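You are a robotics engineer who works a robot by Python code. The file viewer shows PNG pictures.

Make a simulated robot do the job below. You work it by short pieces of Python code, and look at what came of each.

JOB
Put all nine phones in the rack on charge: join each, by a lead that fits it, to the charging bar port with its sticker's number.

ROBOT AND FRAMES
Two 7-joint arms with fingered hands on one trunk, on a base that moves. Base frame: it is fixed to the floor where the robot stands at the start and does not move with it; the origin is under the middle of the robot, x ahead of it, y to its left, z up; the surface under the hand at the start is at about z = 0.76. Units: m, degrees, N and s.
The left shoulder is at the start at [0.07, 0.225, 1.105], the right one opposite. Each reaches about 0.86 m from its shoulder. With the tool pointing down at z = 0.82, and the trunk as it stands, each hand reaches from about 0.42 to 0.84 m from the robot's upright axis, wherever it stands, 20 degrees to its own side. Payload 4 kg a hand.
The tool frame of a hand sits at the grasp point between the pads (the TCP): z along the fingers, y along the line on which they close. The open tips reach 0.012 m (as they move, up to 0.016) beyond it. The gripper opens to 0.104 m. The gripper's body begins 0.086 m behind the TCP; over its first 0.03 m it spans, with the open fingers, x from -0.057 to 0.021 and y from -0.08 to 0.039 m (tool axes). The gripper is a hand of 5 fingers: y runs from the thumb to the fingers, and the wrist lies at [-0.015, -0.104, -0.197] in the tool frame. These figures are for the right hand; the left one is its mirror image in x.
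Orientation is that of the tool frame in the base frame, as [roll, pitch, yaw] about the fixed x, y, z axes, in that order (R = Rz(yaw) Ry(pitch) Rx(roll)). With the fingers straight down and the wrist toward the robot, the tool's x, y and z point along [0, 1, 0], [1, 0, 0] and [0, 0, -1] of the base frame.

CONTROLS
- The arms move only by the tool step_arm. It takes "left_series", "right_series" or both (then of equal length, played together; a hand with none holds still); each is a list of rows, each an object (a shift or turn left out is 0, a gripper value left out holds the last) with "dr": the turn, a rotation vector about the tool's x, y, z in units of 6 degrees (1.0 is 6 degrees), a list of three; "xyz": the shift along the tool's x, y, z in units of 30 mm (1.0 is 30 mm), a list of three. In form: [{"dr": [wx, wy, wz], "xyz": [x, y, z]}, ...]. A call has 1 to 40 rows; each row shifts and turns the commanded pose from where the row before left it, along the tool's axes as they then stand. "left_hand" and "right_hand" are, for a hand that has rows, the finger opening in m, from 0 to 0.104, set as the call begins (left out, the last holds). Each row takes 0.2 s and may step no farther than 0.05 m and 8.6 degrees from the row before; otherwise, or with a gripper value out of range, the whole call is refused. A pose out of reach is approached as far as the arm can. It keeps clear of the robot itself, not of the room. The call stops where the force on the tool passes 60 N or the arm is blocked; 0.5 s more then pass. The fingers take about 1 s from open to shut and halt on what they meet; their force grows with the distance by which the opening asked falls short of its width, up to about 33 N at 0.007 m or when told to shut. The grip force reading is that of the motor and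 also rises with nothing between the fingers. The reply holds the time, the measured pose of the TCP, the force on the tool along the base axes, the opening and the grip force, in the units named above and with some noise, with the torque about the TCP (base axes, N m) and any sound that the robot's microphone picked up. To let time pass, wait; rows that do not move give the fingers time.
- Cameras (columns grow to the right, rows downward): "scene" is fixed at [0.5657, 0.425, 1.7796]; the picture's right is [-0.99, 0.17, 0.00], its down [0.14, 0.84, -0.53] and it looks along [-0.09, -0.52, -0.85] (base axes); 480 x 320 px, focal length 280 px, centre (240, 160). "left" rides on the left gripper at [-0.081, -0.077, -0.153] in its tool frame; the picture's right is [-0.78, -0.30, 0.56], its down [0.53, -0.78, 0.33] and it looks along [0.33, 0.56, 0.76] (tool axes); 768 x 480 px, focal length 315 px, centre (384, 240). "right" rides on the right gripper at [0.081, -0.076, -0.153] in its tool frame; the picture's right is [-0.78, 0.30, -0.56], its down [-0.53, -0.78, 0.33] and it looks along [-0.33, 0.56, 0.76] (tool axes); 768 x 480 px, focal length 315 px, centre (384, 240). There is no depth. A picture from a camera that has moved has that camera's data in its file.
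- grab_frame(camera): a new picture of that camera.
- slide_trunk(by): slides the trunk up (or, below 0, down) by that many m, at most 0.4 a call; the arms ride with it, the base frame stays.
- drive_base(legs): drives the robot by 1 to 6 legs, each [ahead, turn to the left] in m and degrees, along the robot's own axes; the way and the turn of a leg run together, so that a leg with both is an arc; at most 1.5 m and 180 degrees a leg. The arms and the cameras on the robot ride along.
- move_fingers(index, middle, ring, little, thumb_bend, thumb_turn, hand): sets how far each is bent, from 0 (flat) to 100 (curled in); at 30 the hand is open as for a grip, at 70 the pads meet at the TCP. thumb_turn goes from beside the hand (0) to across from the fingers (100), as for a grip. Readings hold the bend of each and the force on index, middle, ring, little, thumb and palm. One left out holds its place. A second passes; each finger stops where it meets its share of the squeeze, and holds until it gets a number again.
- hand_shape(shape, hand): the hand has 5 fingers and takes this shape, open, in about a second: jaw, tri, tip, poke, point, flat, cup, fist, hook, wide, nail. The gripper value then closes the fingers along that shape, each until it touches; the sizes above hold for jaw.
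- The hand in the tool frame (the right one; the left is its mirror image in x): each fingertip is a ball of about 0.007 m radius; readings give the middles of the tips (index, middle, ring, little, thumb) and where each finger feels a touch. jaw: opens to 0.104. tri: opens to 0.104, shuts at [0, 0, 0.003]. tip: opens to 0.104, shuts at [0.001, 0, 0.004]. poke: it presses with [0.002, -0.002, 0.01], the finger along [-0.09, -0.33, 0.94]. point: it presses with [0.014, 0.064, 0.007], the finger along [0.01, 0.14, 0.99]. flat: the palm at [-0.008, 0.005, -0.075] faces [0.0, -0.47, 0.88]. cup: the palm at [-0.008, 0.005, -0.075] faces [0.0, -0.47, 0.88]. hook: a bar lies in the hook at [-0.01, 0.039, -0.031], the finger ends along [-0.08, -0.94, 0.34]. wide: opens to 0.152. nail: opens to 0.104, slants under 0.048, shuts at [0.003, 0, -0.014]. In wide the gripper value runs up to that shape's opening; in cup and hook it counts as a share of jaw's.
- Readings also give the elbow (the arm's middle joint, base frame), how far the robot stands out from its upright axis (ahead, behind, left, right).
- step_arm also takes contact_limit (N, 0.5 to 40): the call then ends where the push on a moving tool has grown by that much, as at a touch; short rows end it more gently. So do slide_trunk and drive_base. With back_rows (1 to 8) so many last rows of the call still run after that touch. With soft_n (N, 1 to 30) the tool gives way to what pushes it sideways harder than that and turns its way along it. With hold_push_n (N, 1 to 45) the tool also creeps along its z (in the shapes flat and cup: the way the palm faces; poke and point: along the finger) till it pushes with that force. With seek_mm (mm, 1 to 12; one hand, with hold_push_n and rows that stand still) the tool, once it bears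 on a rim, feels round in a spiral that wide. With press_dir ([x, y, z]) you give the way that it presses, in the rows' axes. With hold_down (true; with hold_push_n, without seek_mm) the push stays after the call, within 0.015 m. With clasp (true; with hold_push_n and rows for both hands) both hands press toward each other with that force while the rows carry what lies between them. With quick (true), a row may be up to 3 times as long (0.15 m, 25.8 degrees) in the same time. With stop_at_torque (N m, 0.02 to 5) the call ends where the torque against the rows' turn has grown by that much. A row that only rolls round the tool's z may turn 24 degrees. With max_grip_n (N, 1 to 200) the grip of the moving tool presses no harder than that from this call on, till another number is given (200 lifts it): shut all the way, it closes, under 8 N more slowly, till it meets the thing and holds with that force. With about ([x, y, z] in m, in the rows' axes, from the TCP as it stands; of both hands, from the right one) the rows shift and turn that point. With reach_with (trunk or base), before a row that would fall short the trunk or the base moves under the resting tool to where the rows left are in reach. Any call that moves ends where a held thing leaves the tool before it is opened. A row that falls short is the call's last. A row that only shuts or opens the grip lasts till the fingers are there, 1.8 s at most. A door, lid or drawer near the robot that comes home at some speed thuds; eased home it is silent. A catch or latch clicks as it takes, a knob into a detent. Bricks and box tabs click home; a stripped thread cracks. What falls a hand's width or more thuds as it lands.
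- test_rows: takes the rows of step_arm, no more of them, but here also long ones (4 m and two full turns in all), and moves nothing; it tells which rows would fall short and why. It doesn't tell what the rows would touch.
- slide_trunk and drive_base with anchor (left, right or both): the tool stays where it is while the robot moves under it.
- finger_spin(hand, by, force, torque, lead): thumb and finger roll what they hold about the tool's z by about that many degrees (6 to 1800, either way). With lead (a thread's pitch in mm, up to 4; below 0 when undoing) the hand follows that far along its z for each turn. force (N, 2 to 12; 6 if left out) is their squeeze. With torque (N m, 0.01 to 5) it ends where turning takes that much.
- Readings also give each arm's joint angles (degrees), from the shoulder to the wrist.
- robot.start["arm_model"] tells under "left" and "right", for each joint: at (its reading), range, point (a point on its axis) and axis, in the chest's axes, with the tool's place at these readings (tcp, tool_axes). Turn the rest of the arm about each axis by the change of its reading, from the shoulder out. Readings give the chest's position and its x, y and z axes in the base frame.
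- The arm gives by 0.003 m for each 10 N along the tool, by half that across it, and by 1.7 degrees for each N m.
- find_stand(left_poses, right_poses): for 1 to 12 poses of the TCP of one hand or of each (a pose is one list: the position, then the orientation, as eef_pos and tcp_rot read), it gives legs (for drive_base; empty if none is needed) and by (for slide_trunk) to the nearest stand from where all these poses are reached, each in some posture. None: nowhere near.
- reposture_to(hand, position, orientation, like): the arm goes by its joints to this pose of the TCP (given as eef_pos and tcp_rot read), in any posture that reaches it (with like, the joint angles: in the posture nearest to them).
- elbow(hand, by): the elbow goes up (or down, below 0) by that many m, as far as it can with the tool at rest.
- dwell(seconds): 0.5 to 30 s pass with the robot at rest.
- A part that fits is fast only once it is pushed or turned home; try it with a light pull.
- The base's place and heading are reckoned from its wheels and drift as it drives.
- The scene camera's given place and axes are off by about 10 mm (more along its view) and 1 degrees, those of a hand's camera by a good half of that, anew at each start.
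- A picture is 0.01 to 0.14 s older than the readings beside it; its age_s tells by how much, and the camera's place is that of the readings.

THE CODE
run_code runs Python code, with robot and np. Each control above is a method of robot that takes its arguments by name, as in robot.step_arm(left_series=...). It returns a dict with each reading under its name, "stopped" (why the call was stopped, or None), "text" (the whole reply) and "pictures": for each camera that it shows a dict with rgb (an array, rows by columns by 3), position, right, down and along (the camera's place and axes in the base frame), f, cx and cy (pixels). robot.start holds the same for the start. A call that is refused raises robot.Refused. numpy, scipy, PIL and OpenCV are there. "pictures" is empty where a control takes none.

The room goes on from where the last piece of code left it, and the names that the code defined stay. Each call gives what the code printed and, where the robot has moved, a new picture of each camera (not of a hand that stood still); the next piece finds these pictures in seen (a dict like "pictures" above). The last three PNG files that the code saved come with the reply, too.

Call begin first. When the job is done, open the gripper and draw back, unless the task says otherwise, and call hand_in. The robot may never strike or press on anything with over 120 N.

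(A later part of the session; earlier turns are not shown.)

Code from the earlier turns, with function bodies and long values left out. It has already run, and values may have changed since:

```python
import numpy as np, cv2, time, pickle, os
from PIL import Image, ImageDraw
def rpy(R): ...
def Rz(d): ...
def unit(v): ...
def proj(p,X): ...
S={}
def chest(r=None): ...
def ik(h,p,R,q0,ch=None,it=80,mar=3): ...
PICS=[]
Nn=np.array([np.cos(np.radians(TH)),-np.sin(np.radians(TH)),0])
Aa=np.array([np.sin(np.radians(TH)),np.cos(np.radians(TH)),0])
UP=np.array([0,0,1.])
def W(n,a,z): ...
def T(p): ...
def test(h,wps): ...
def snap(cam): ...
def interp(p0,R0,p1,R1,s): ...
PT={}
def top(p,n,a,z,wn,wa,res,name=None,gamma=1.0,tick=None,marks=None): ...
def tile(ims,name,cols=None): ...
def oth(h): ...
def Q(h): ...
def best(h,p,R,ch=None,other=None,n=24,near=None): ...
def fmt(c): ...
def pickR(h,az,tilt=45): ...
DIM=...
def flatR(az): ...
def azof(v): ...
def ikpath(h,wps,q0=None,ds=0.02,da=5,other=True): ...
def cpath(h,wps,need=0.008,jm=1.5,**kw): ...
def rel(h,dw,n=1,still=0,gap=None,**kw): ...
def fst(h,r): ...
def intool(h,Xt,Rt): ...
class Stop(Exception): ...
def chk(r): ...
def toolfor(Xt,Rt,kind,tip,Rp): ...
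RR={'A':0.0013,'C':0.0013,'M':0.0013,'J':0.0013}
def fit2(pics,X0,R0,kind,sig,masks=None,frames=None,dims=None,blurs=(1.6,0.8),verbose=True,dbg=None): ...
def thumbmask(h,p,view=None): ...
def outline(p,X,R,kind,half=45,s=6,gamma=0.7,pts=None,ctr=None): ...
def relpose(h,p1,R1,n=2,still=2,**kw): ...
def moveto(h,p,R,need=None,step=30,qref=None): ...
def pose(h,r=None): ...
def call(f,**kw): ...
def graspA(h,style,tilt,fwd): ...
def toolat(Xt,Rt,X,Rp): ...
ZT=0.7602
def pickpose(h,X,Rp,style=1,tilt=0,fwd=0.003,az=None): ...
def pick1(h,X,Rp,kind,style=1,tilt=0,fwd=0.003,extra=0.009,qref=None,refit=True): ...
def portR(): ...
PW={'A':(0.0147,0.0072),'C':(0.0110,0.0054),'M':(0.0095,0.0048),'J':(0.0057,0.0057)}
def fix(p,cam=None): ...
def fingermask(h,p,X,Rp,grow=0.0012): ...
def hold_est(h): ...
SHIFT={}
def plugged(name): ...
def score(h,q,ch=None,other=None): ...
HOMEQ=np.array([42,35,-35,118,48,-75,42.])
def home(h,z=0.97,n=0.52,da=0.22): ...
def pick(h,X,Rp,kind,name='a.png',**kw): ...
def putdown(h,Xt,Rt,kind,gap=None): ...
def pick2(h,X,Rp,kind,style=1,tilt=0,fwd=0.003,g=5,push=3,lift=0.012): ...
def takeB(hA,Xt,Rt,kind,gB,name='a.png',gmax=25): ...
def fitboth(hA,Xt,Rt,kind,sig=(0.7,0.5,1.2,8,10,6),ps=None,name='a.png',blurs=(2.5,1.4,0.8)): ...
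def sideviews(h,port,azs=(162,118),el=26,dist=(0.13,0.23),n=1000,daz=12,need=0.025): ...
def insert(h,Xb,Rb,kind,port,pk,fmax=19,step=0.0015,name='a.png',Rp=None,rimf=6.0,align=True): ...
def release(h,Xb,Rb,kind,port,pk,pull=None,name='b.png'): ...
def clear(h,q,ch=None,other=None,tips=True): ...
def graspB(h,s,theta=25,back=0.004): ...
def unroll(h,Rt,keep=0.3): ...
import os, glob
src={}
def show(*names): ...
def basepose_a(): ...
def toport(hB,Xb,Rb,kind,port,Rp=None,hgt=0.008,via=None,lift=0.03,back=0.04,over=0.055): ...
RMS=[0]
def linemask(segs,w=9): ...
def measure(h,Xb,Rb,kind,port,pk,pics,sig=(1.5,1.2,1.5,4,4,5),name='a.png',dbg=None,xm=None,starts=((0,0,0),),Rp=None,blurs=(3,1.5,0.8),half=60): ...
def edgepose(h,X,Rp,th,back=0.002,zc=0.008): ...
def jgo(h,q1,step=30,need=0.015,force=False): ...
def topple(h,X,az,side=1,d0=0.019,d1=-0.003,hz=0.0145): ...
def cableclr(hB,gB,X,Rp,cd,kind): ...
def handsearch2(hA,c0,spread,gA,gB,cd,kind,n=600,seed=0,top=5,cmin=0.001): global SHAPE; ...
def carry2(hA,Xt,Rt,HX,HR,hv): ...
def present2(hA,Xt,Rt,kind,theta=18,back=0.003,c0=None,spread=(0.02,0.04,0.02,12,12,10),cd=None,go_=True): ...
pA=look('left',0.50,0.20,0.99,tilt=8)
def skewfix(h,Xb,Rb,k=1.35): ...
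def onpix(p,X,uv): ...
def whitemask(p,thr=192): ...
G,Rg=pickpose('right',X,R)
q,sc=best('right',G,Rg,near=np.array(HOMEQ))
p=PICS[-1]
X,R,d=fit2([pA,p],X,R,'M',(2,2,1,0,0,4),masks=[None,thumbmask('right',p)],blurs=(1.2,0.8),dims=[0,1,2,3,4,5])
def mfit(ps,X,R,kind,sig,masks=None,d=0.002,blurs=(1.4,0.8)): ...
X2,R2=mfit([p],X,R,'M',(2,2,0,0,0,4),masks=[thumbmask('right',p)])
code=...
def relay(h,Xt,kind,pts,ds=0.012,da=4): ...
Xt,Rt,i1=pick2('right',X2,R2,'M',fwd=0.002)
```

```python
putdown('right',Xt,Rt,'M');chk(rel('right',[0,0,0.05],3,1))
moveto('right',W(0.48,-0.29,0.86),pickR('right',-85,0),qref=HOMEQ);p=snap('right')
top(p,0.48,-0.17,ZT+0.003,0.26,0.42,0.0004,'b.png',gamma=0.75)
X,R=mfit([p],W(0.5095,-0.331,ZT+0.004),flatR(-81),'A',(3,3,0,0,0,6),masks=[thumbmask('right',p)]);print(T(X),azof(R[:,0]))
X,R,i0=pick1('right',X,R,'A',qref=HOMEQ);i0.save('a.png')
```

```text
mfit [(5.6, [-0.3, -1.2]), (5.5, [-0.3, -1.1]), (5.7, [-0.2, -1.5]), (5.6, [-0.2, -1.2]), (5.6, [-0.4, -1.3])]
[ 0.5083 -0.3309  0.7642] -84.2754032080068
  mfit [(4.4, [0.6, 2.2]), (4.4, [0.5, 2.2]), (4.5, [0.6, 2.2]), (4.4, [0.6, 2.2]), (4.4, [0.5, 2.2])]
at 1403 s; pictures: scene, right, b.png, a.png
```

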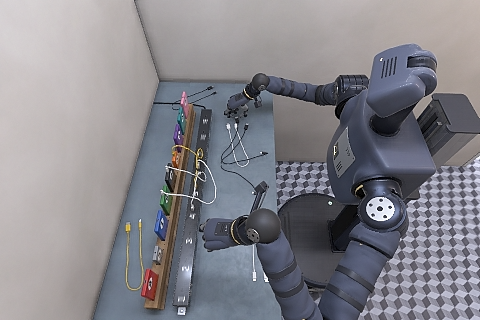

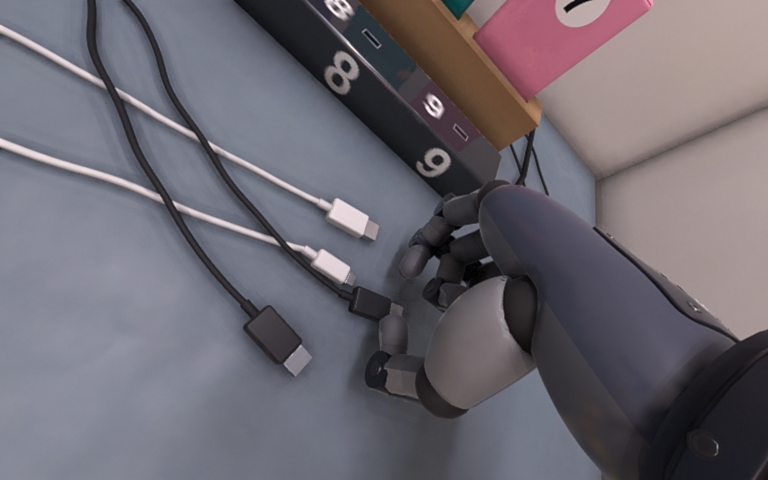

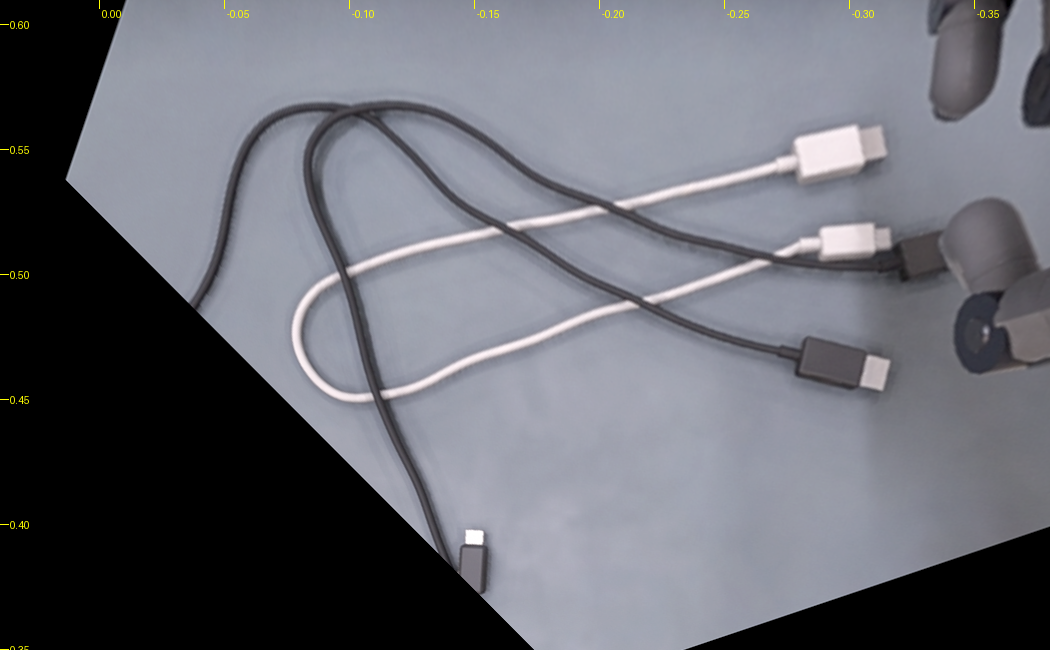

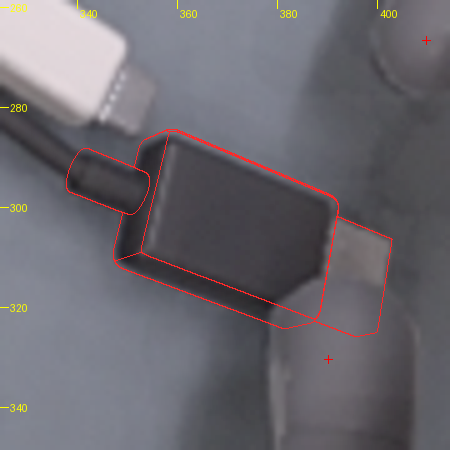

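```python
Xt,Rt,i1=pick2('right',X,R,'A');i1.save('b.png');print(rpy(graspA('right',1,0,0)[1].T@Rt).round(1))
if Xt[2]<-0.008:
    Xt,Rt,gB=present2('right',Xt,Rt,'A',theta=16,c0=[0.52,-0.03,0.92,-42,10,58])
    Xt,Rt=fitboth('right',Xt,Rt,'A',sig=(0.7,0.5,0.8,5,5,4),name='a.png',blurs=(1.4,0.8));print(Xt,rpy(graspA('right',1,0,0)[1].T@Rt).round(1))
```

```text
tips [[0.0019, 0.0192, -0.0146], [0.0031, -0.0208, -0.0145]] touch [[0.0061, 0.0147, -0.0071]] ff [1.4, 0.0, 0.0, 0.0, 0.0, 0.0] grip 0.1 gap 0.0251 h [7.5 7.1] F [-0.1  0.4  1.3] stopped in row 9 (right hand): the force on the tool changed by as much as was asked; the commanded pose now lies on the row's line, as far along as the tool got
  tips [[0.0009, 0.0208, -0.0147], [0.0031, -0.0208, -0.0145]] touch [[0.0068, 0.0164, -0.0068]] ff [2.8, 0.0, 0.0, 0.1, 0.0, 0.1] grip 0.0 gap 0.0257 h [7.5 6.9] F [-0.6 -0.4  2.8] 
  tips [[0.004, 0.0124, -0.0138], [0.0024, -0.015, -0.0148]] touch [[0.0034, 0.0104, -0.0103], [0.0016, -0.0093, -0.0134]] ff [8.1, 0.0, 0.0, 0.1, 5.3, 0.1] grip 5.1 gap 0.0122 h [6.4 7.2] F [ 0.7 -0.1  2.5] 
  tips [[0.004, 0.013, -0.0126], [0.0025, -0.0138, -0.0151]] touch [[0.0038, 0.0081, -0.0142], [0.0023, -0.0075, -0.015]] ff [4.4, 0.0, 0.0, 0.1, 4.3, 0.0] grip 4.8 gap 0.0115 h [16.4 18.7] F [-0.3  0.2 -0.1] 
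fit2 A x -1.2(0.2) y 0.7(0.2) z -0.1(0.3) R -1.4(1.0) P 0.8(0.6) Y -2.1(0.4) rms 4.7 
  in hand [ 0.0067 -0.0003 -0.0115]
[-1.9  0.9 -1.8]
200
  1.08 cc 0.0077 [  0.53   -0.045   0.926 -41.584   9.639  66.023] [ 10.  49. -33. 120.  29.   7.  27.] [  83.   37. -105.  110.   49.   12.  -28.] [ 0.62 -0.54  0.57]
  carry {'table': 0.032, 'bar': 0.081, 'rack': 0.151, 'phones': 0.174, 'wall': 0.125, 'body': 0.116, 'other': 0.352, 'jm': 21.122}
  > right hand out of reach, approached as far as the arm can: row 1
  tips [[0.0039, 0.0131, -0.0146], [0.0025, -0.0138, -0.0151]] touch [[0.002, 0.0083, -0.0116], [0.0021, -0.0083, -0.0141]] ff [4.7, 0.0, 0.0, 0.1, 4.8, 0.1] grip 4.9 gap 0.0127 h [178.7 154.5] F [-0.4  0.4  0.9] 
fit2 A x 1.1(0.1) y 1.4(0.1) z -1.7(0.2) R -5.2(0.5) P -2.3(0.3) Y -1.3(0.2) rms 7.9 
  in A [ 0.0057  0.001  -0.0097] [-7.1 -1.4 -2.9]
fit2 A x 0.3(0.0) y -1.0(0.1) z -0.2(0.1) R 1.5(0.4) P -0.5(0.2) Y 4.7(0.2) rms 7.9 
[ 0.0054  0.     -0.0097] [-5.8 -1.4  1.9]
at 1434 s; pictures: scene, right, left, b.png, a.png
```

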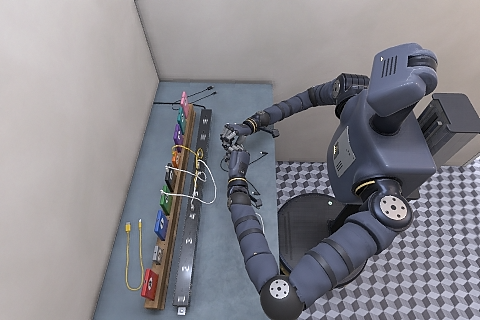

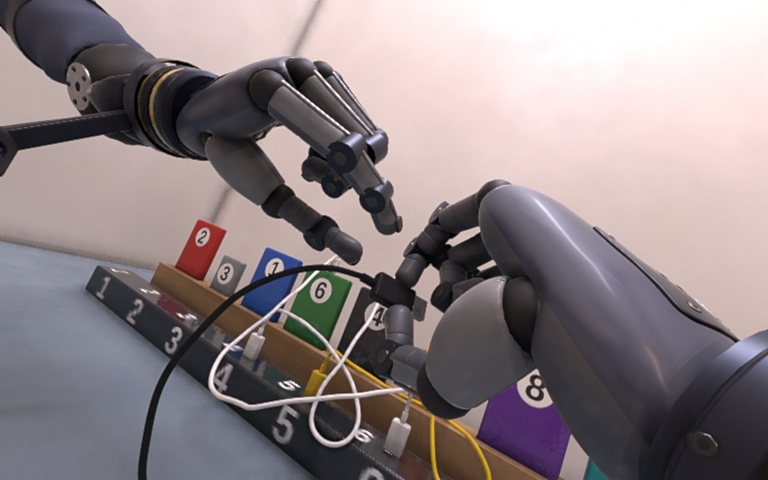

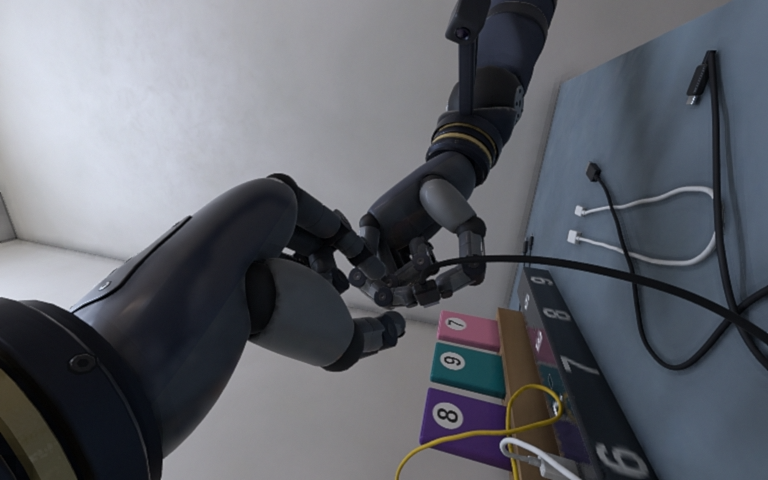

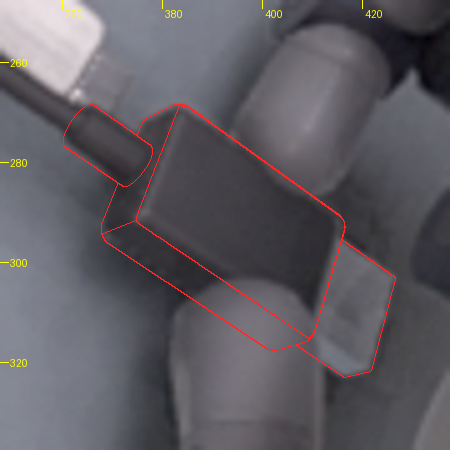

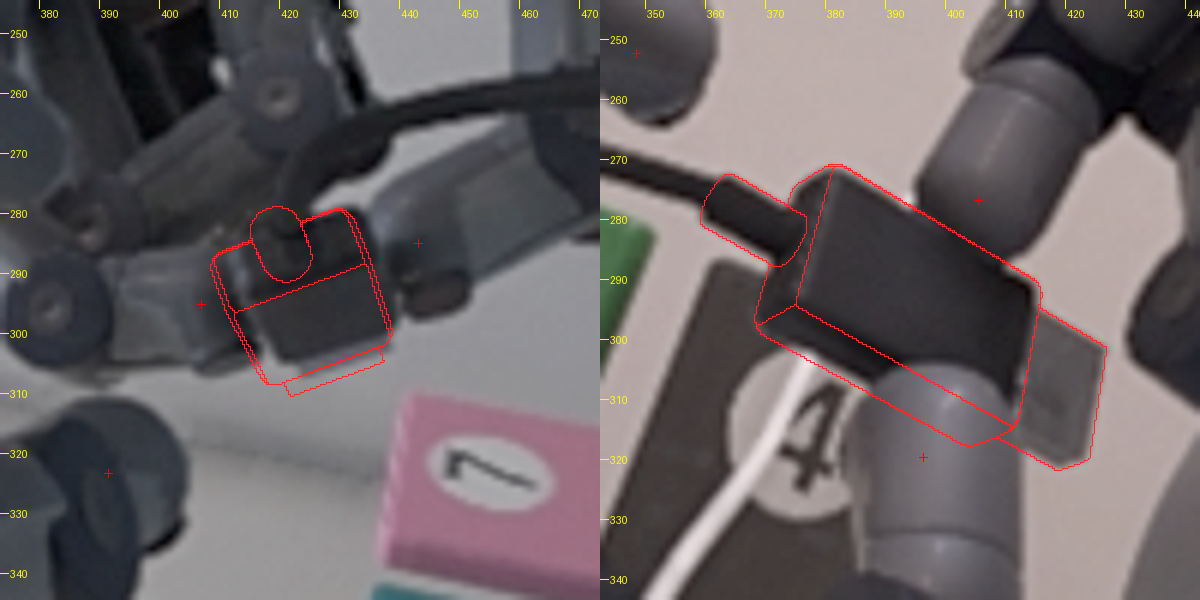

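```python
code='''
def bfix(hA,Xt,Rt,kind,name='a.png',d=0.0015):
    """trust the taking hand's camera across its line of sight"""
    p=snap(oth(hA));X,Rp=intool(hA,Xt,Rt);out=[]
    for s in((0,0),(1,0),(-1,0),(0,1),(0,-1)):
        x,r=fit2([p],X+Rp@np.array([0,s[0],s[1]])*d,Rp,kind,(0,1.5,1.5,0,0,0),blurs=(1.2,0.8),verbose=False,masks=[whitemask(p)] if kind=='C' else None);out.append((RMS[0],x))
    print('  bfix',[(round(float(o[0]),1),(Rp.T@(o[1]-X)*1e3).round(1)[1:].tolist()) for o in out])
    X1=min(out,key=lambda o:o[0])[1];tp,tR=pose(hA);return tR.T@(X1-tp),outline(p,X1,Rp,kind,40,6)
'''
open('lib64.py','w').write(code);exec(code)
Xt2,im=bfix('right',Xt,Rt,'A');im.save('a.png')
```

```text
bfix [(7.3, [-2.2, 1.1]), (6.4, [-2.4, 1.1]), (7.0, [-2.1, 1.0]), (7.3, [-2.2, 1.2]), (7.6, [-2.1, 1.2])]
at 1434 s; pictures: a.png
```

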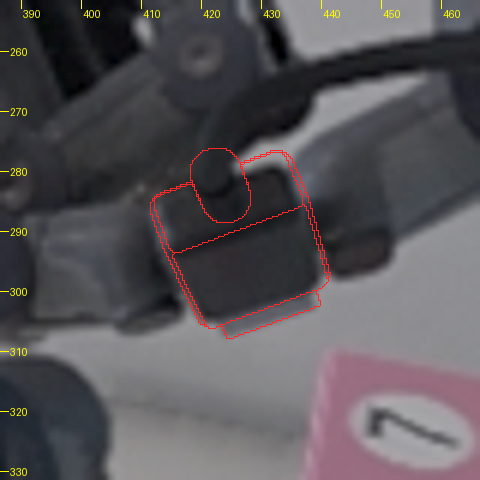

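```python
Xt=Xt+0.7*(Xt2-Xt)
Xb,Rb=takeB('right',Xt,Rt,'A',gB,gmax=24,name='b.png');print(Xb)
h='left';home('right',1.02,da=0.27);port=PT['b1'][0]
call(robot.dwell,seconds=0.5);Xb,Rb=skewfix(h,Xb,Rb)
pi,Ri=toolfor(Xb,Rb,'A',port+[0,0,0.008],portR());p0,R0=pose(h)
wps=[(W(0.53,0.10,0.93),interp(p0,R0,pi,Ri,0.3)[1]),(W(0.56,0.30,0.90),interp(p0,R0,pi,Ri,0.7)[1]),(pi+W(-0.03,0,0.05),Ri),(pi+[0,0,0.02],Ri),(pi,Ri)]
qs,m=ikpath(h,wps);print(fmt(m),qs[-1].round(),test(h,wps)[:80])
r=chk(cpath(h,wps,ds=0.015,da=5,still=2));fst(h,r);print(Q(h).round(),fmt(clear(h,Q(h))))
```

```text
tips [[-0.0025, 0.0094, 0.0034], [-0.001, -0.0094, 0.0022]] touch [[-0.0027, 0.0041, 0.0021], [-0.0005, -0.0038, 0.002]] ff [6.3, 0.0, 0.0, 0.0, 6.8, 0.0] grip 10.1 gap 0.0125 h [168.4 160.7] F [0.2 0.6 0.3] 
  tips [[0.0001, 0.0083, 0.0031], [-0.0012, -0.007, 0.0009]] touch [[-0.0007, 0.0041, 0.0021], [-0.002, -0.004, 0.0022]] ff [20.5, 0.0, 0.0, 0.1, 20.4, 0.0] grip 23.9 gap 0.009 h [170.  162.2] F [ 0.1 -0.1  0. ] 
[-0.0006  0.0002  0.0061]
  skew 3.7
{'table': 0.098, 'bar': 0.06, 'rack': 0.042, 'phones': 0.032, 'wall': 0.06, 'body': 0.15, 'other': 0.189, 'jm': 15.048} [ 36.  52. -23.  88.  60. -66.  23.] every row is in reach
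left fingertips at the last pose, as now bent (base frame)
  tips [[-0.0016, 0.0076, 0.0018], [-0.0005, -0.0094, 0.0016]] touch [[-0.0009, 0.0031, 0.0014], [-0.0011, -0.0048, 0.0013]] ff [20.5, 0.0, 0.0, 0.1, 20.5, 0.0] grip 24.2 gap 0.008 h [75.4 75.2] F [-0.1 -0.  -0.3] 
[ 36.  52. -23.  88.  60. -66.  23.] {'table': 0.067, 'bar': 0.026, 'rack': 0.022, 'phones': 0.033, 'wall': 0.096, 'body': 0.297, 'soft': 0.202}
at 1464 s; pictures: scene, right, left, b.png
```

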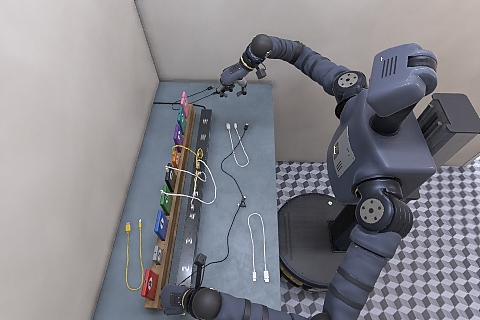

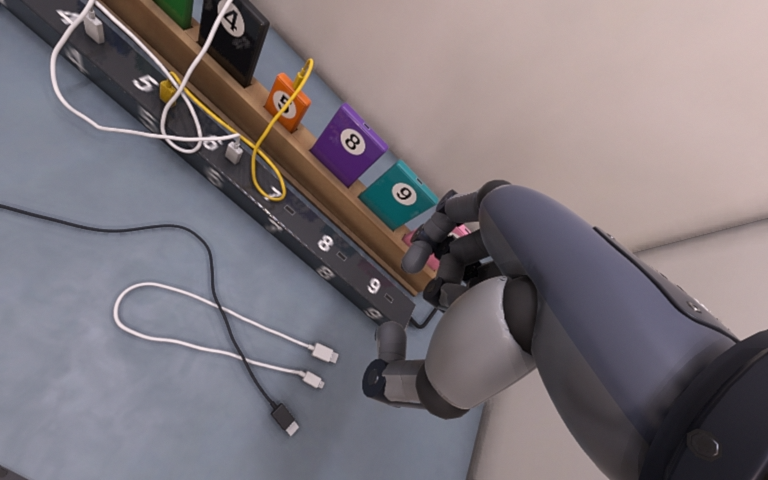

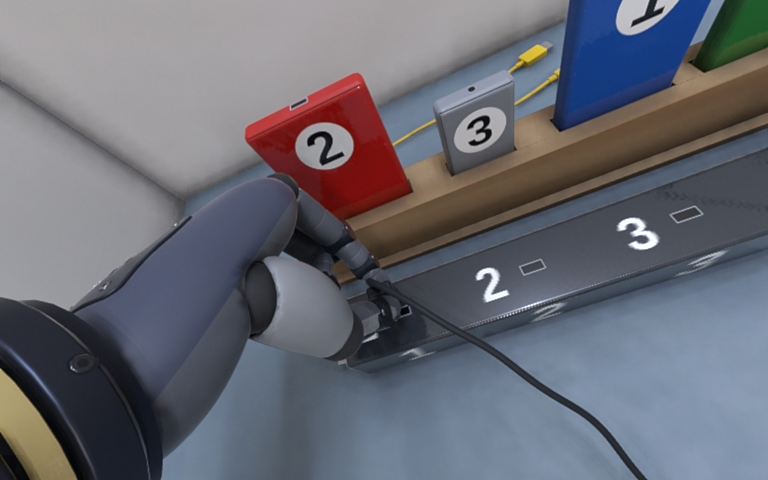

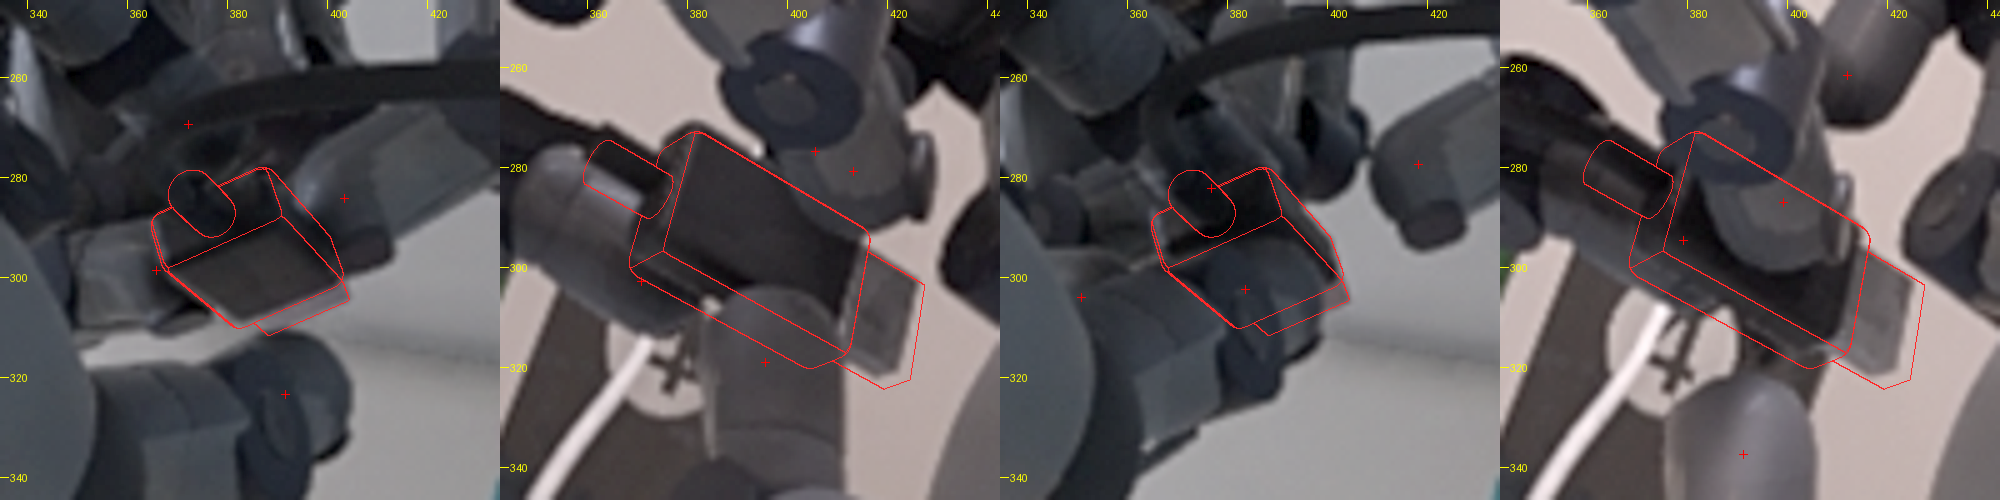

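```python
SV=sideviews(h,port,azs=(112,160),el=24,daz=10,n=1500)
for p in SV:
    v=fix(p)['position']-port;print(round(azof(v)),np.linalg.norm(v).round(3),np.degrees(np.arcsin(v[2]/np.linalg.norm(v))).round(),p['q'].round())
Xb1,Rb1=measure(h,Xb,Rb,'A',port,'A',SV,sig=(1.2,1.2,1.2,6,4,4),blurs=(2,0.8),starts=((0,0,0),(1.5,1.5,0),(1.5,-1.5,0)))
```

```text
-103 0.217 29.0 [ 55. -11. -67.  64.  87. -52. 145.]
-151 0.263 25.0 [  82.  -10. -106.   80.   10.  -72.   83.]
  rim score 0.77 [ 0.8 -0.1  0.1]
  rim score 0.28 [ 0.9 -0.9  0.7]
fit2 A x -2.0(0.1) y -1.3(0.1) z 0.4(0.0) R -0.6(0.3) P -1.8(0.1) Y 0.6(0.3) rms 6.4 
fit2 A x -3.4(0.1) y -2.4(0.1) z 0.5(0.0) R -0.6(0.3) P -1.7(0.1) Y 0.2(0.3) rms 6.4 
fit2 A x -3.6(0.1) y -0.2(0.1) z 0.4(0.0) R -0.4(0.3) P -1.8(0.1) Y 1.0(0.3) rms 6.4 
  tip-port mm [ 1.31 -0.01 10.7 ] turn n,a,z deg [ 1.1 -2.   0.5] Xb [-0.0024 -0.0003  0.0054]
at 1485 s; pictures: scene, right, a.png
```

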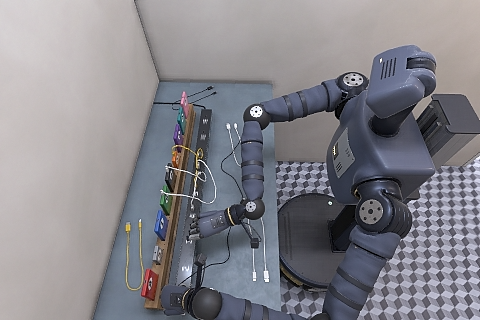

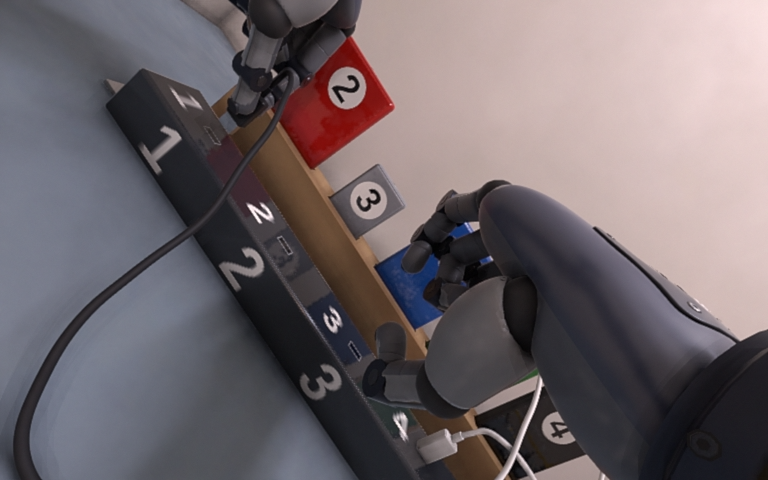

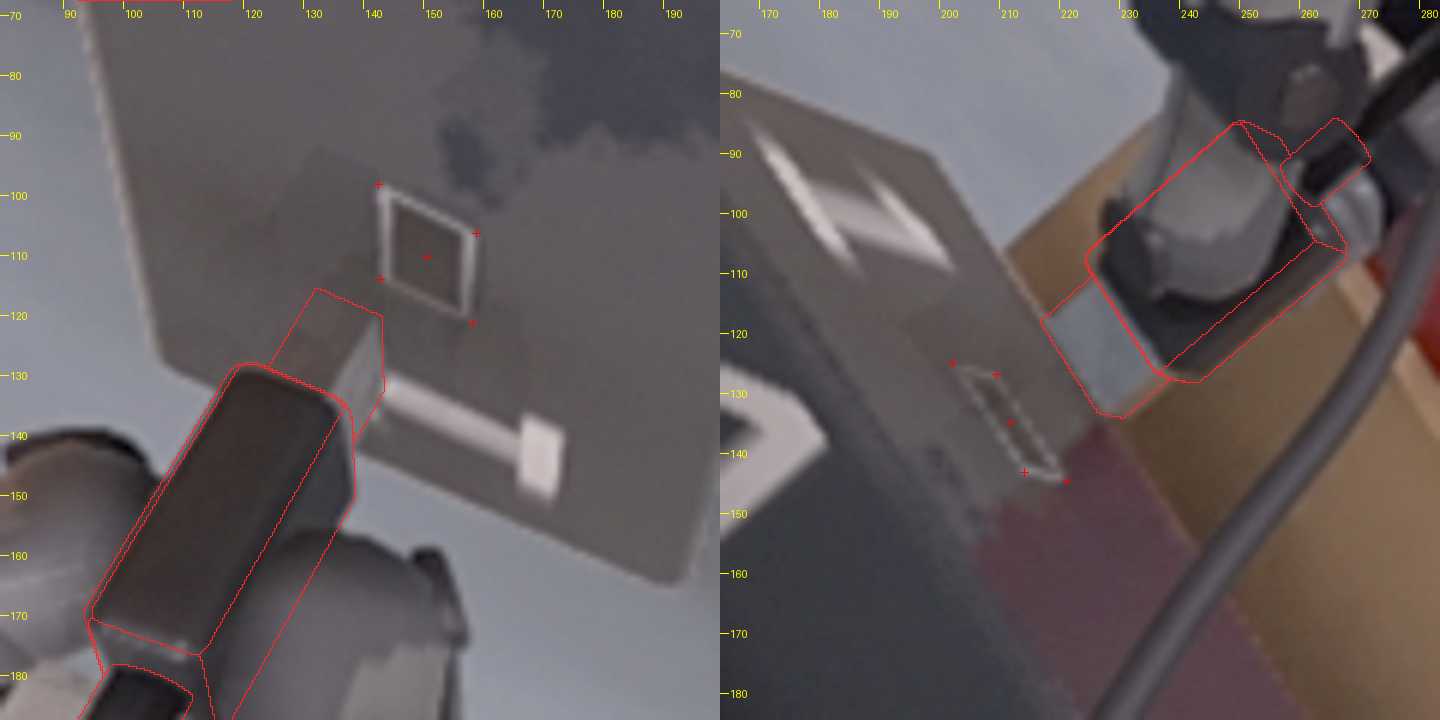

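```python
code='''
def trim(h,Xb,Rb,kind,port,pk,Rp=None,hgt=0.0018,xm=None):
    Rp=portR() if Rp is None else Rp
    hold_est(h);chk(relpose(h,*toolfor(Xb,Rb,kind,port+[0,0,hgt],Rp),n=4,still=3))
    p=fix(snap(oth(h)));p={k:p[k] for k in p if k!='tp'};p['position']=p['position']+SHIFT[h];Xw,Rw=intool(h,Xb,Rb)
    m=(fingermask(h,p,Xw,Rw)>0)|(linemask(xm)>0)|(whitemask(p) if kind=='C' else False)
    X,R=fit2([p],Xw,Rw,kind,(0.4,0.4,0.4,0,0,0),masks=[m],blurs=(1.2,0.8),verbose=False)
    v=port-p['position'];lat=unit(np.cross(UP,v));e=(X+R[:,0]*(DIM[kind][0]/2+DIM[kind][3])-port)@lat
    w,hh=PW[pk];cs=[port+i*w/2*Aa+j*hh/2*Nn for i in(-1,1) for j in(-1,1)];im=outline(p,X,R,kind,50,6,pts=cs,ctr=proj(p,port+[0,0,0.010]))
    print('  trim %.2f mm along'%(-e*1e3),T(lat).round(2),'rms %.1f'%RMS[0])
    if 0.0003<abs(e)<0.002: chk(rel(h,-lat*e,1,3))
    return im
def plugin(h,Xb,Rb,kind,port,pk,name,Rp=None,xm=None,**kw):
    im=trim(h,Xb,Rb,kind,port,pk,Rp,xm=xm)
    k=dict(fmax=19,step=0.0015,rimf=6.0) if kind=='A' else dict(fmax=17,step=0.0012,rimf=4.5);k.update(kw)
    ok=insert(h,Xb,Rb,kind,port,pk,align=False,name='c.png',**k);fst(h,S);ims=[im,Image.open('c.png').copy()];os.remove('c.png')
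    if ok:
        release(h,Xb,Rb,kind,port,pk,pull=0.8 if kind=='A' else None,name='c.png');plugged(name);ims.append(Image.open('c.png').copy().resize((600,600)));os.remove('c.png')
    tile(ims,'a.png',3);print('SEATED' if ok else 'NOT IN');return ok
'''
open('lib65.py','w').write(code);exec(code)
Xb,Rb=Xb1,Rb1
ok=plugin(h,Xb,Rb,'A',port,'A','b1')
```

```text
trim -0.08 mm along [-0.49  0.87  0.  ] rms 6.8
    [-0.2 -0.6  0.7] [-0.  -0.  -0.1] depth 0.3
    [ 0.6 -0.4 -0.8] [ 0.3  0.1 -0.1] depth -1.2
    [-0.5  0.7 -1.9] [-0.  -0.1  1. ] depth -1.9
    [ 0.1  0.8 -1.8] [0.3 0.  2.6] depth -2.4
    [ 0.1  0.7 -2.3] [0.1 0.6 3.7] depth -3.1
    [ 0.4  0.2 -2.7] [-0.3  0.1  4.9] depth -3.8
    [ 0.5 -0.2 -3. ] [-0.7  0.5  6.2] depth -4.4
    [ 0.8  1.3 -5.5] [-0.8  0.3  6.8] depth -5.5
    [ 0.9  1.  -6. ] [-0.9  0.4  8.6] depth -5.7
    [ 1.5 -1.  -5.7] [-1.   0.8  9.8] depth -6.4
    [ 1.2 -0.7 -6.2] [-0.2  0.4 10.9] depth -7.2
    [ 0.2  0.5 -7.1] [-1.1  1.  12.6] depth -7.5
  > heard: snap
    [ -0.2  -0.5 -10.3] [-0.5  0.3  9.4] depth -11.2
    [ -0.   -0.4 -10.4] [-1.  -0.3 10.3]
  tips [[-0.0016, 0.0076, 0.0018], [-0.0006, -0.0084, 0.0016]] touch [[-0.0025, 0.0029, 0.0013], [-0.0011, -0.0047, 0.0015]] ff [22.1, 0.0, 0.1, 0.1, 23.2, 0.1] grip 24.3 gap 0.0082 h [53.6 54. ] F [-1.  -0.3 10.3] 
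  force before opening -1.54
SEATED
at 1511 s; pictures: scene, left, a.png
```

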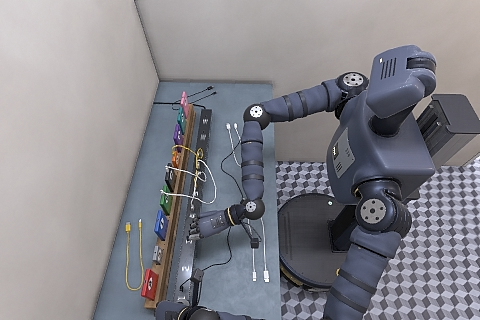

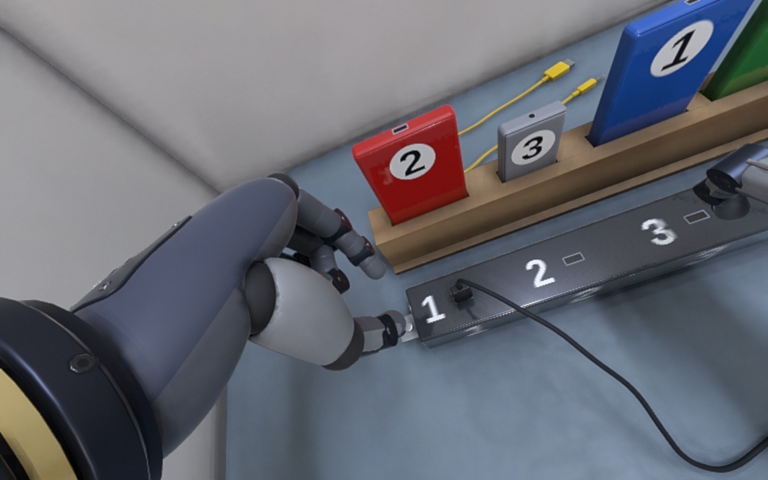

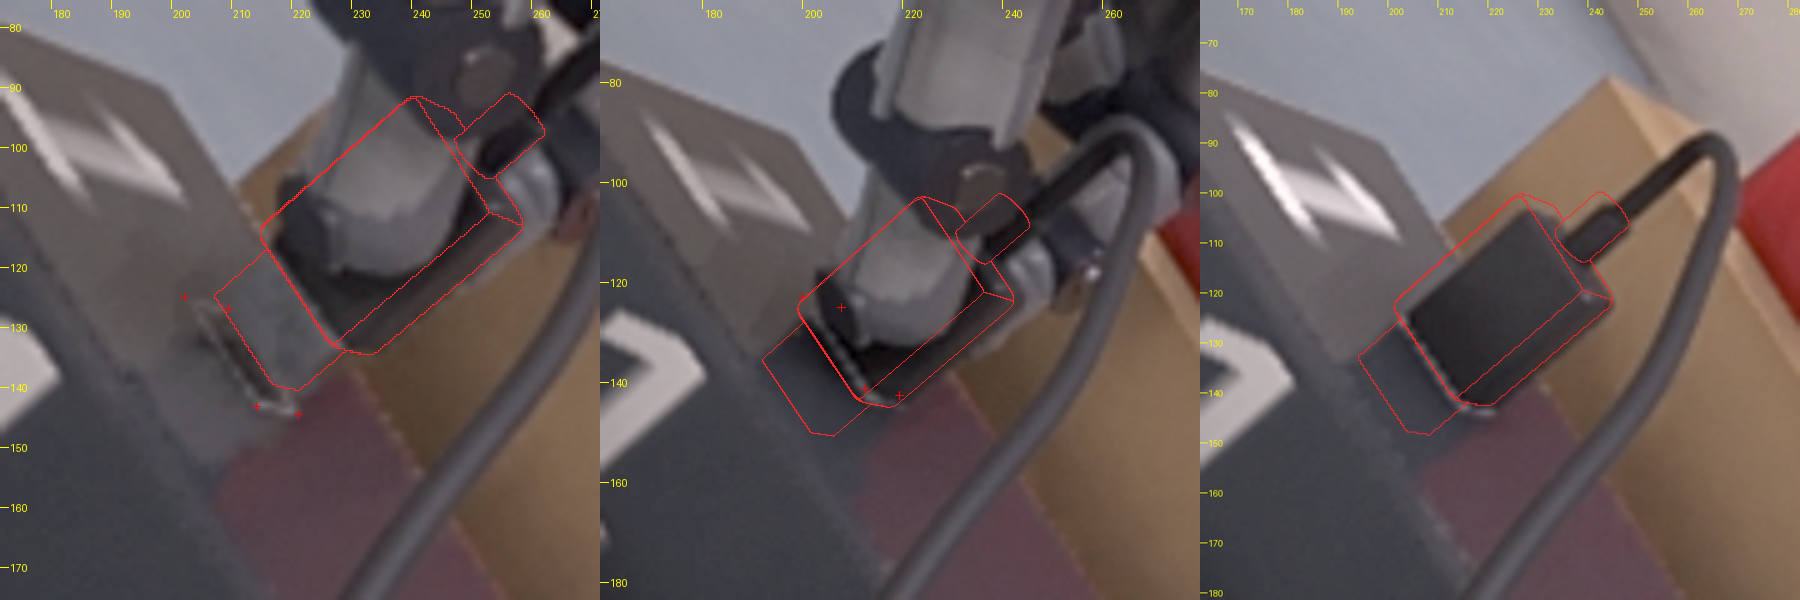

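```python
home('right',1.02,da=0.2);home('left',1.0)
pA=snap('left');pB=snap('right')
show('basepose','sweep','register','chest')
c0,C0=chest()
def chest_at(n,a,hd,dz=0):
    c=W(n,a,c0[2]+dz);return c,Rz(hd)@C0
gB=graspB('left',1,16,0.003);SHAPE={'left':'tip'}
for (n,a,hd) in ((0.04,0.043,0),(0.12,0.043,0),(0.12,0.043,-15),(0.12,0.043,-30),(0.18,0.043,-15),(0.18,0.043,-30),(0.18,0.043,-45)):
    out=[]
    for k in ('b7','b8','b9','p8','p9','p7'):
        pe,Re=toolfor(*gB,'A',PT[k][0],portR());q,sc=best('left',pe,Re,ch=chest_at(n,a,hd),n=10);out.append(round(float(sc),2))
    print(n,a,hd,out)
SHAPE={}
```

```text
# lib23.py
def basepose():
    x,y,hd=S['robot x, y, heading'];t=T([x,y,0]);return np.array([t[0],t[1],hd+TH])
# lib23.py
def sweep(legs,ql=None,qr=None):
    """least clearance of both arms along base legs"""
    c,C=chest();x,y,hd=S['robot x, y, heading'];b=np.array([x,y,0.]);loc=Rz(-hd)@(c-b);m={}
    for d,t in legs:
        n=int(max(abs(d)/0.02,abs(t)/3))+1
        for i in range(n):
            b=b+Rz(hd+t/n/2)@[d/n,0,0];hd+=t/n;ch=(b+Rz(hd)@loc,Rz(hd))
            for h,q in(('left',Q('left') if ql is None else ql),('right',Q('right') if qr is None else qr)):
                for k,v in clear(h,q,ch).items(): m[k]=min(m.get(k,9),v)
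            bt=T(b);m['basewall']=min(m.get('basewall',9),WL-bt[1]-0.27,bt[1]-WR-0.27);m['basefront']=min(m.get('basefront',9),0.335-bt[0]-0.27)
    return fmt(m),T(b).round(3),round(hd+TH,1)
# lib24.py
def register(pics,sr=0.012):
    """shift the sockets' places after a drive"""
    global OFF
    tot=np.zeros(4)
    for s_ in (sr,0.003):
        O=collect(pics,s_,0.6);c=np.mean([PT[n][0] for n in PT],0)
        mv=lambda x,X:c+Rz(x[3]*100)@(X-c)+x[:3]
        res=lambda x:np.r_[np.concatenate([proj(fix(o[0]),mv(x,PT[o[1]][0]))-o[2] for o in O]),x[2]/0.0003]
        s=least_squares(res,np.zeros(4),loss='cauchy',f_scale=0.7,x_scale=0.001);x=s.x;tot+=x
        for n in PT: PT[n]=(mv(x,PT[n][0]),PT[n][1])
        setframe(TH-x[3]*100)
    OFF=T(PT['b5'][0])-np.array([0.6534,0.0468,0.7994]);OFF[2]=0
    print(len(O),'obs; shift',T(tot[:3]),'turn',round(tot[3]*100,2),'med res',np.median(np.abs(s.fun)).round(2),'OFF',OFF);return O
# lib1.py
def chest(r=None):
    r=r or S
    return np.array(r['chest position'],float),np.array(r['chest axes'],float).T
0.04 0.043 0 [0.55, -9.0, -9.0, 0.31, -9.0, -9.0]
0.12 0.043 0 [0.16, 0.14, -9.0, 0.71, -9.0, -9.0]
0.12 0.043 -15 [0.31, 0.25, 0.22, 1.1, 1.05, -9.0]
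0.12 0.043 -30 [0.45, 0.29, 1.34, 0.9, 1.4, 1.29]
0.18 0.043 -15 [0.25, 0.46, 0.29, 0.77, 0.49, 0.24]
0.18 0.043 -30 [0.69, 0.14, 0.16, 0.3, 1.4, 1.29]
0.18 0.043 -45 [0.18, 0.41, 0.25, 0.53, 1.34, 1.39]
at 1524 s; pictures: scene, right, left
```

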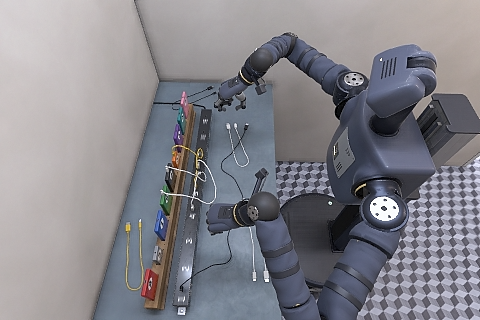

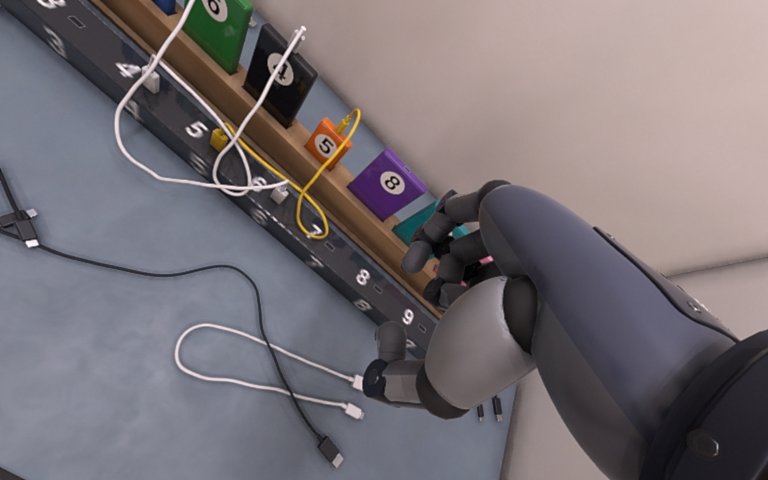

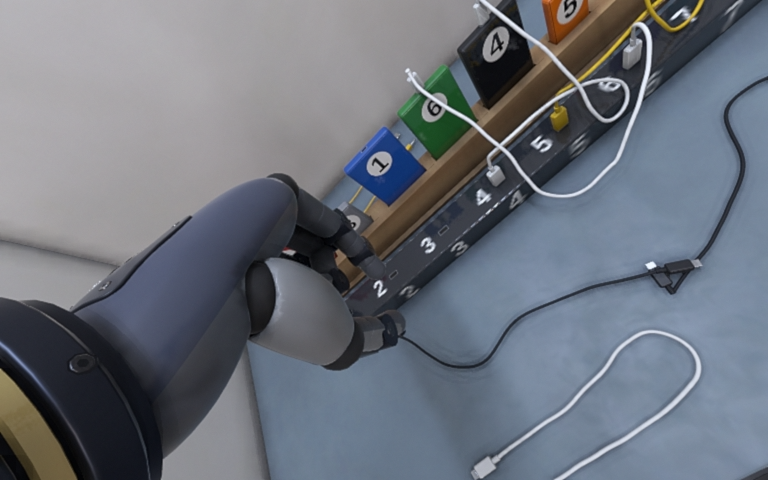

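```python
SHAPE={'left':'nail','right':'nail'}
QH=np.array([93,57,-123,110,107,-87,-139.])
def pickscore(h,n,a,az):
    G,Rg=pickpose(h,W(n,a,ZT+0.004),flatR(az));o=[]
    for q0 in (np.array(HOMEQ,float),QH,np.array([18,15,-38,124,36,-89,-11.]),np.array([67,-10,-96,84,39,-100,126.]),np.array([50,40,-70,100,100,-80,-70.])):
        q,ok=ik(h,G,Rg,q0,it=50)
        if ok: o.append((score(h,q),q))
    return max(o,key=lambda t:t[0]) if o else (-9,None)
for n in (0.45,0.53):
  for a in (-0.29,-0.18,-0.08,0.02,0.12):
    print('left',n,a,[ '%d:%.1f'%(az,pickscore('left',n,a,az)[0]) for az in (-100,-80,-60,-40,-20,0,20,140,170)])
for a in (-0.2,-0.1,0.0): print('right',a,['%d:%.1f'%(az,pickscore('right',0.5,a,az)[0]) for az in (-200,-180,-20,0,20,40,60)])
SHAPE={}
```

```text
left 0.45 -0.29 ['-100:-9.0', '-80:-9.0', '-60:-9.0', '-40:-9.0', '-20:-9.0', '0:-9.0', '20:-9.0', '140:-9.0', '170:-9.0']
left 0.45 -0.18 ['-100:-9.0', '-80:-9.0', '-60:-9.0', '-40:0.3', '-20:0.6', '0:0.8', '20:0.9', '140:-9.0', '170:-9.0']
left 0.45 -0.08 ['-100:0.2', '-80:0.5', '-60:0.8', '-40:1.1', '-20:1.4', '0:1.4', '20:1.4', '140:0.2', '170:-9.0']
left 0.45 0.02 ['-100:1.0', '-80:1.3', '-60:1.4', '-40:1.4', '-20:1.4', '0:1.4', '20:1.4', '140:0.2', '170:-9.0']
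left 0.45 0.12 ['-100:1.2', '-80:1.4', '-60:1.4', '-40:1.4', '-20:1.4', '0:1.4', '20:1.2', '140:0.3', '170:-9.0']
left 0.53 -0.29 ['-100:-9.0', '-80:-9.0', '-60:-9.0', '-40:-9.0', '-20:-9.0', '0:-9.0', '20:-9.0', '140:-9.0', '170:-9.0']
left 0.53 -0.18 ['-100:-9.0', '-80:-9.0', '-60:-9.0', '-40:-9.0', '-20:0.3', '0:0.6', '20:0.7', '140:-9.0', '170:-9.0']
left 0.53 -0.08 ['-100:-9.0', '-80:-9.0', '-60:0.3', '-40:0.8', '-20:1.2', '0:1.4', '20:1.4', '140:0.2', '170:-9.0']
left 0.53 0.02 ['-100:0.6', '-80:0.9', '-60:1.2', '-40:1.4', '-20:1.4', '0:1.4', '20:1.4', '140:0.1', '170:0.1']
left 0.53 0.12 ['-100:0.9', '-80:1.2', '-60:1.4', '-40:1.4', '-20:1.4', '0:1.4', '20:1.4', '140:0.2', '170:0.1']
right -0.2 ['-200:-9.0', '-180:0.3', '-20:1.3', '0:1.1', '20:1.2', '40:1.2', '60:1.4']
right -0.1 ['-200:-9.0', '-180:-9.0', '-20:1.4', '0:1.4', '20:1.4', '40:1.4', '60:1.4']
right 0.0 ['-200:-9.0', '-180:-9.0', '-20:1.4', '0:1.4', '20:1.4', '40:1.4', '60:1.4']
at 1524 s; pictures: none, as the robot has not moved
```

```python
X,R=mfit([pB],W(0.464,-0.293,ZT+0.004),flatR(-100),'A',(3,3,0,0,0,6));print(T(X),azof(R[:,0]))
Xt,Rt=pick('right',X,R,'A',qref=HOMEQ,name='b.png')
if Xt[2]<-0.008:
    relay('right',Xt,'A',[(0.455,-0.27,0.06,-90),(0.42,-0.17,0.11,-50),(0.41,-0.10,0.07,-15),(0.45,-0.085,0.03,-5),(0.50,-0.085,0.014,-5)])
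    p=snap('left');Image.fromarray(snap('scene')['rgb'][90:230,170:310]).resize((840,840),Image.LANCZOS).save('a.png')
```

```text
mfit [(5.2, [-2.2, 0.1]), (5.2, [-2.2, 0.3]), (5.4, [-2.2, 0.1]), (5.2, [-2.2, 0.2]), (5.2, [-2.2, 0.1])]
[ 0.4646 -0.2909  0.7642] -103.6749357606298
  mfit [(4.5, [-0.6, 0.3]), (4.5, [-0.6, 0.4]), (4.5, [-0.5, 0.3]), (4.5, [-0.6, 0.4]), (4.5, [-0.6, 0.4])]
  tips [[0.0015, 0.0196, -0.014], [0.0021, -0.0211, -0.0161]] touch [[0.0061, 0.0156, -0.0065]] ff [1.9, 0.1, 0.1, 0.1, 0.0, 0.0] grip 0.0 gap 0.025 h [ 8.7 10.9] F [0.6 0.3 1.6] stopped in row 9 (right hand): the force on the tool changed by as much as was asked; the commanded pose now lies on the row's line, as far along as the tool got
  tips [[0.0015, 0.0196, -0.014], [0.0021, -0.0211, -0.0161]] touch [[0.0064, 0.0163, -0.0073], [0.0017, -0.0205, -0.0069]] ff [2.3, 0.1, 0.0, 0.1, 0.9, 0.0] grip 0.1 gap 0.0257 h [5.8 8.1] F [ 0.5 -0.   2.4] 
  tips [[0.0041, 0.0131, -0.0157], [0.0038, -0.0156, -0.0163]] touch [[0.0029, 0.0095, -0.0115], [0.0021, -0.0089, -0.015]] ff [4.9, 0.0, 0.0, 0.0, 3.0, 0.0] grip 5.2 gap 0.0146 h [6.5 7.3] F [ 0.8 -0.5  2.8] 
  tips [[0.0029, 0.0119, -0.0142], [0.0032, -0.015, -0.0154]] touch [[0.0017, 0.0065, -0.013], [0.0028, -0.0083, -0.0147]] ff [4.2, 0.1, 0.0, 0.1, 4.3, 0.0] grip 5.7 gap 0.0118 h [16.8 18.1] F [-0.   0.1 -0. ] 
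fit2 A x -0.1(0.1) y 0.1(0.1) z -1.3(0.3) R -0.8(0.9) P 0.4(0.5) Y -0.7(0.3) rms 4.8 
  in hand [ 0.0068 -0.0009 -0.0118]
  relay {'table': 0.028, 'bar': 0.068, 'rack': 0.136, 'phones': 0.168, 'wall': 0.032, 'body': 0.12, 'other': 0.329, 'jm': 4.284} [ 36.  40. -42. 104.  78. -76. -43.]
  tips [[0.0027, 0.0118, -0.0129], [0.0015, -0.0152, -0.0153]] touch [[0.0016, 0.0075, -0.0123], [0.002, -0.0089, -0.0137]] ff [5.1, 0.0, 0.0, 0.0, 5.1, 0.0] grip 5.0 gap 0.0114 h [15.3 17.8] F [ 0.  -0.  -0.2]
at 1548 s; pictures: scene, right, b.png, a.png
```

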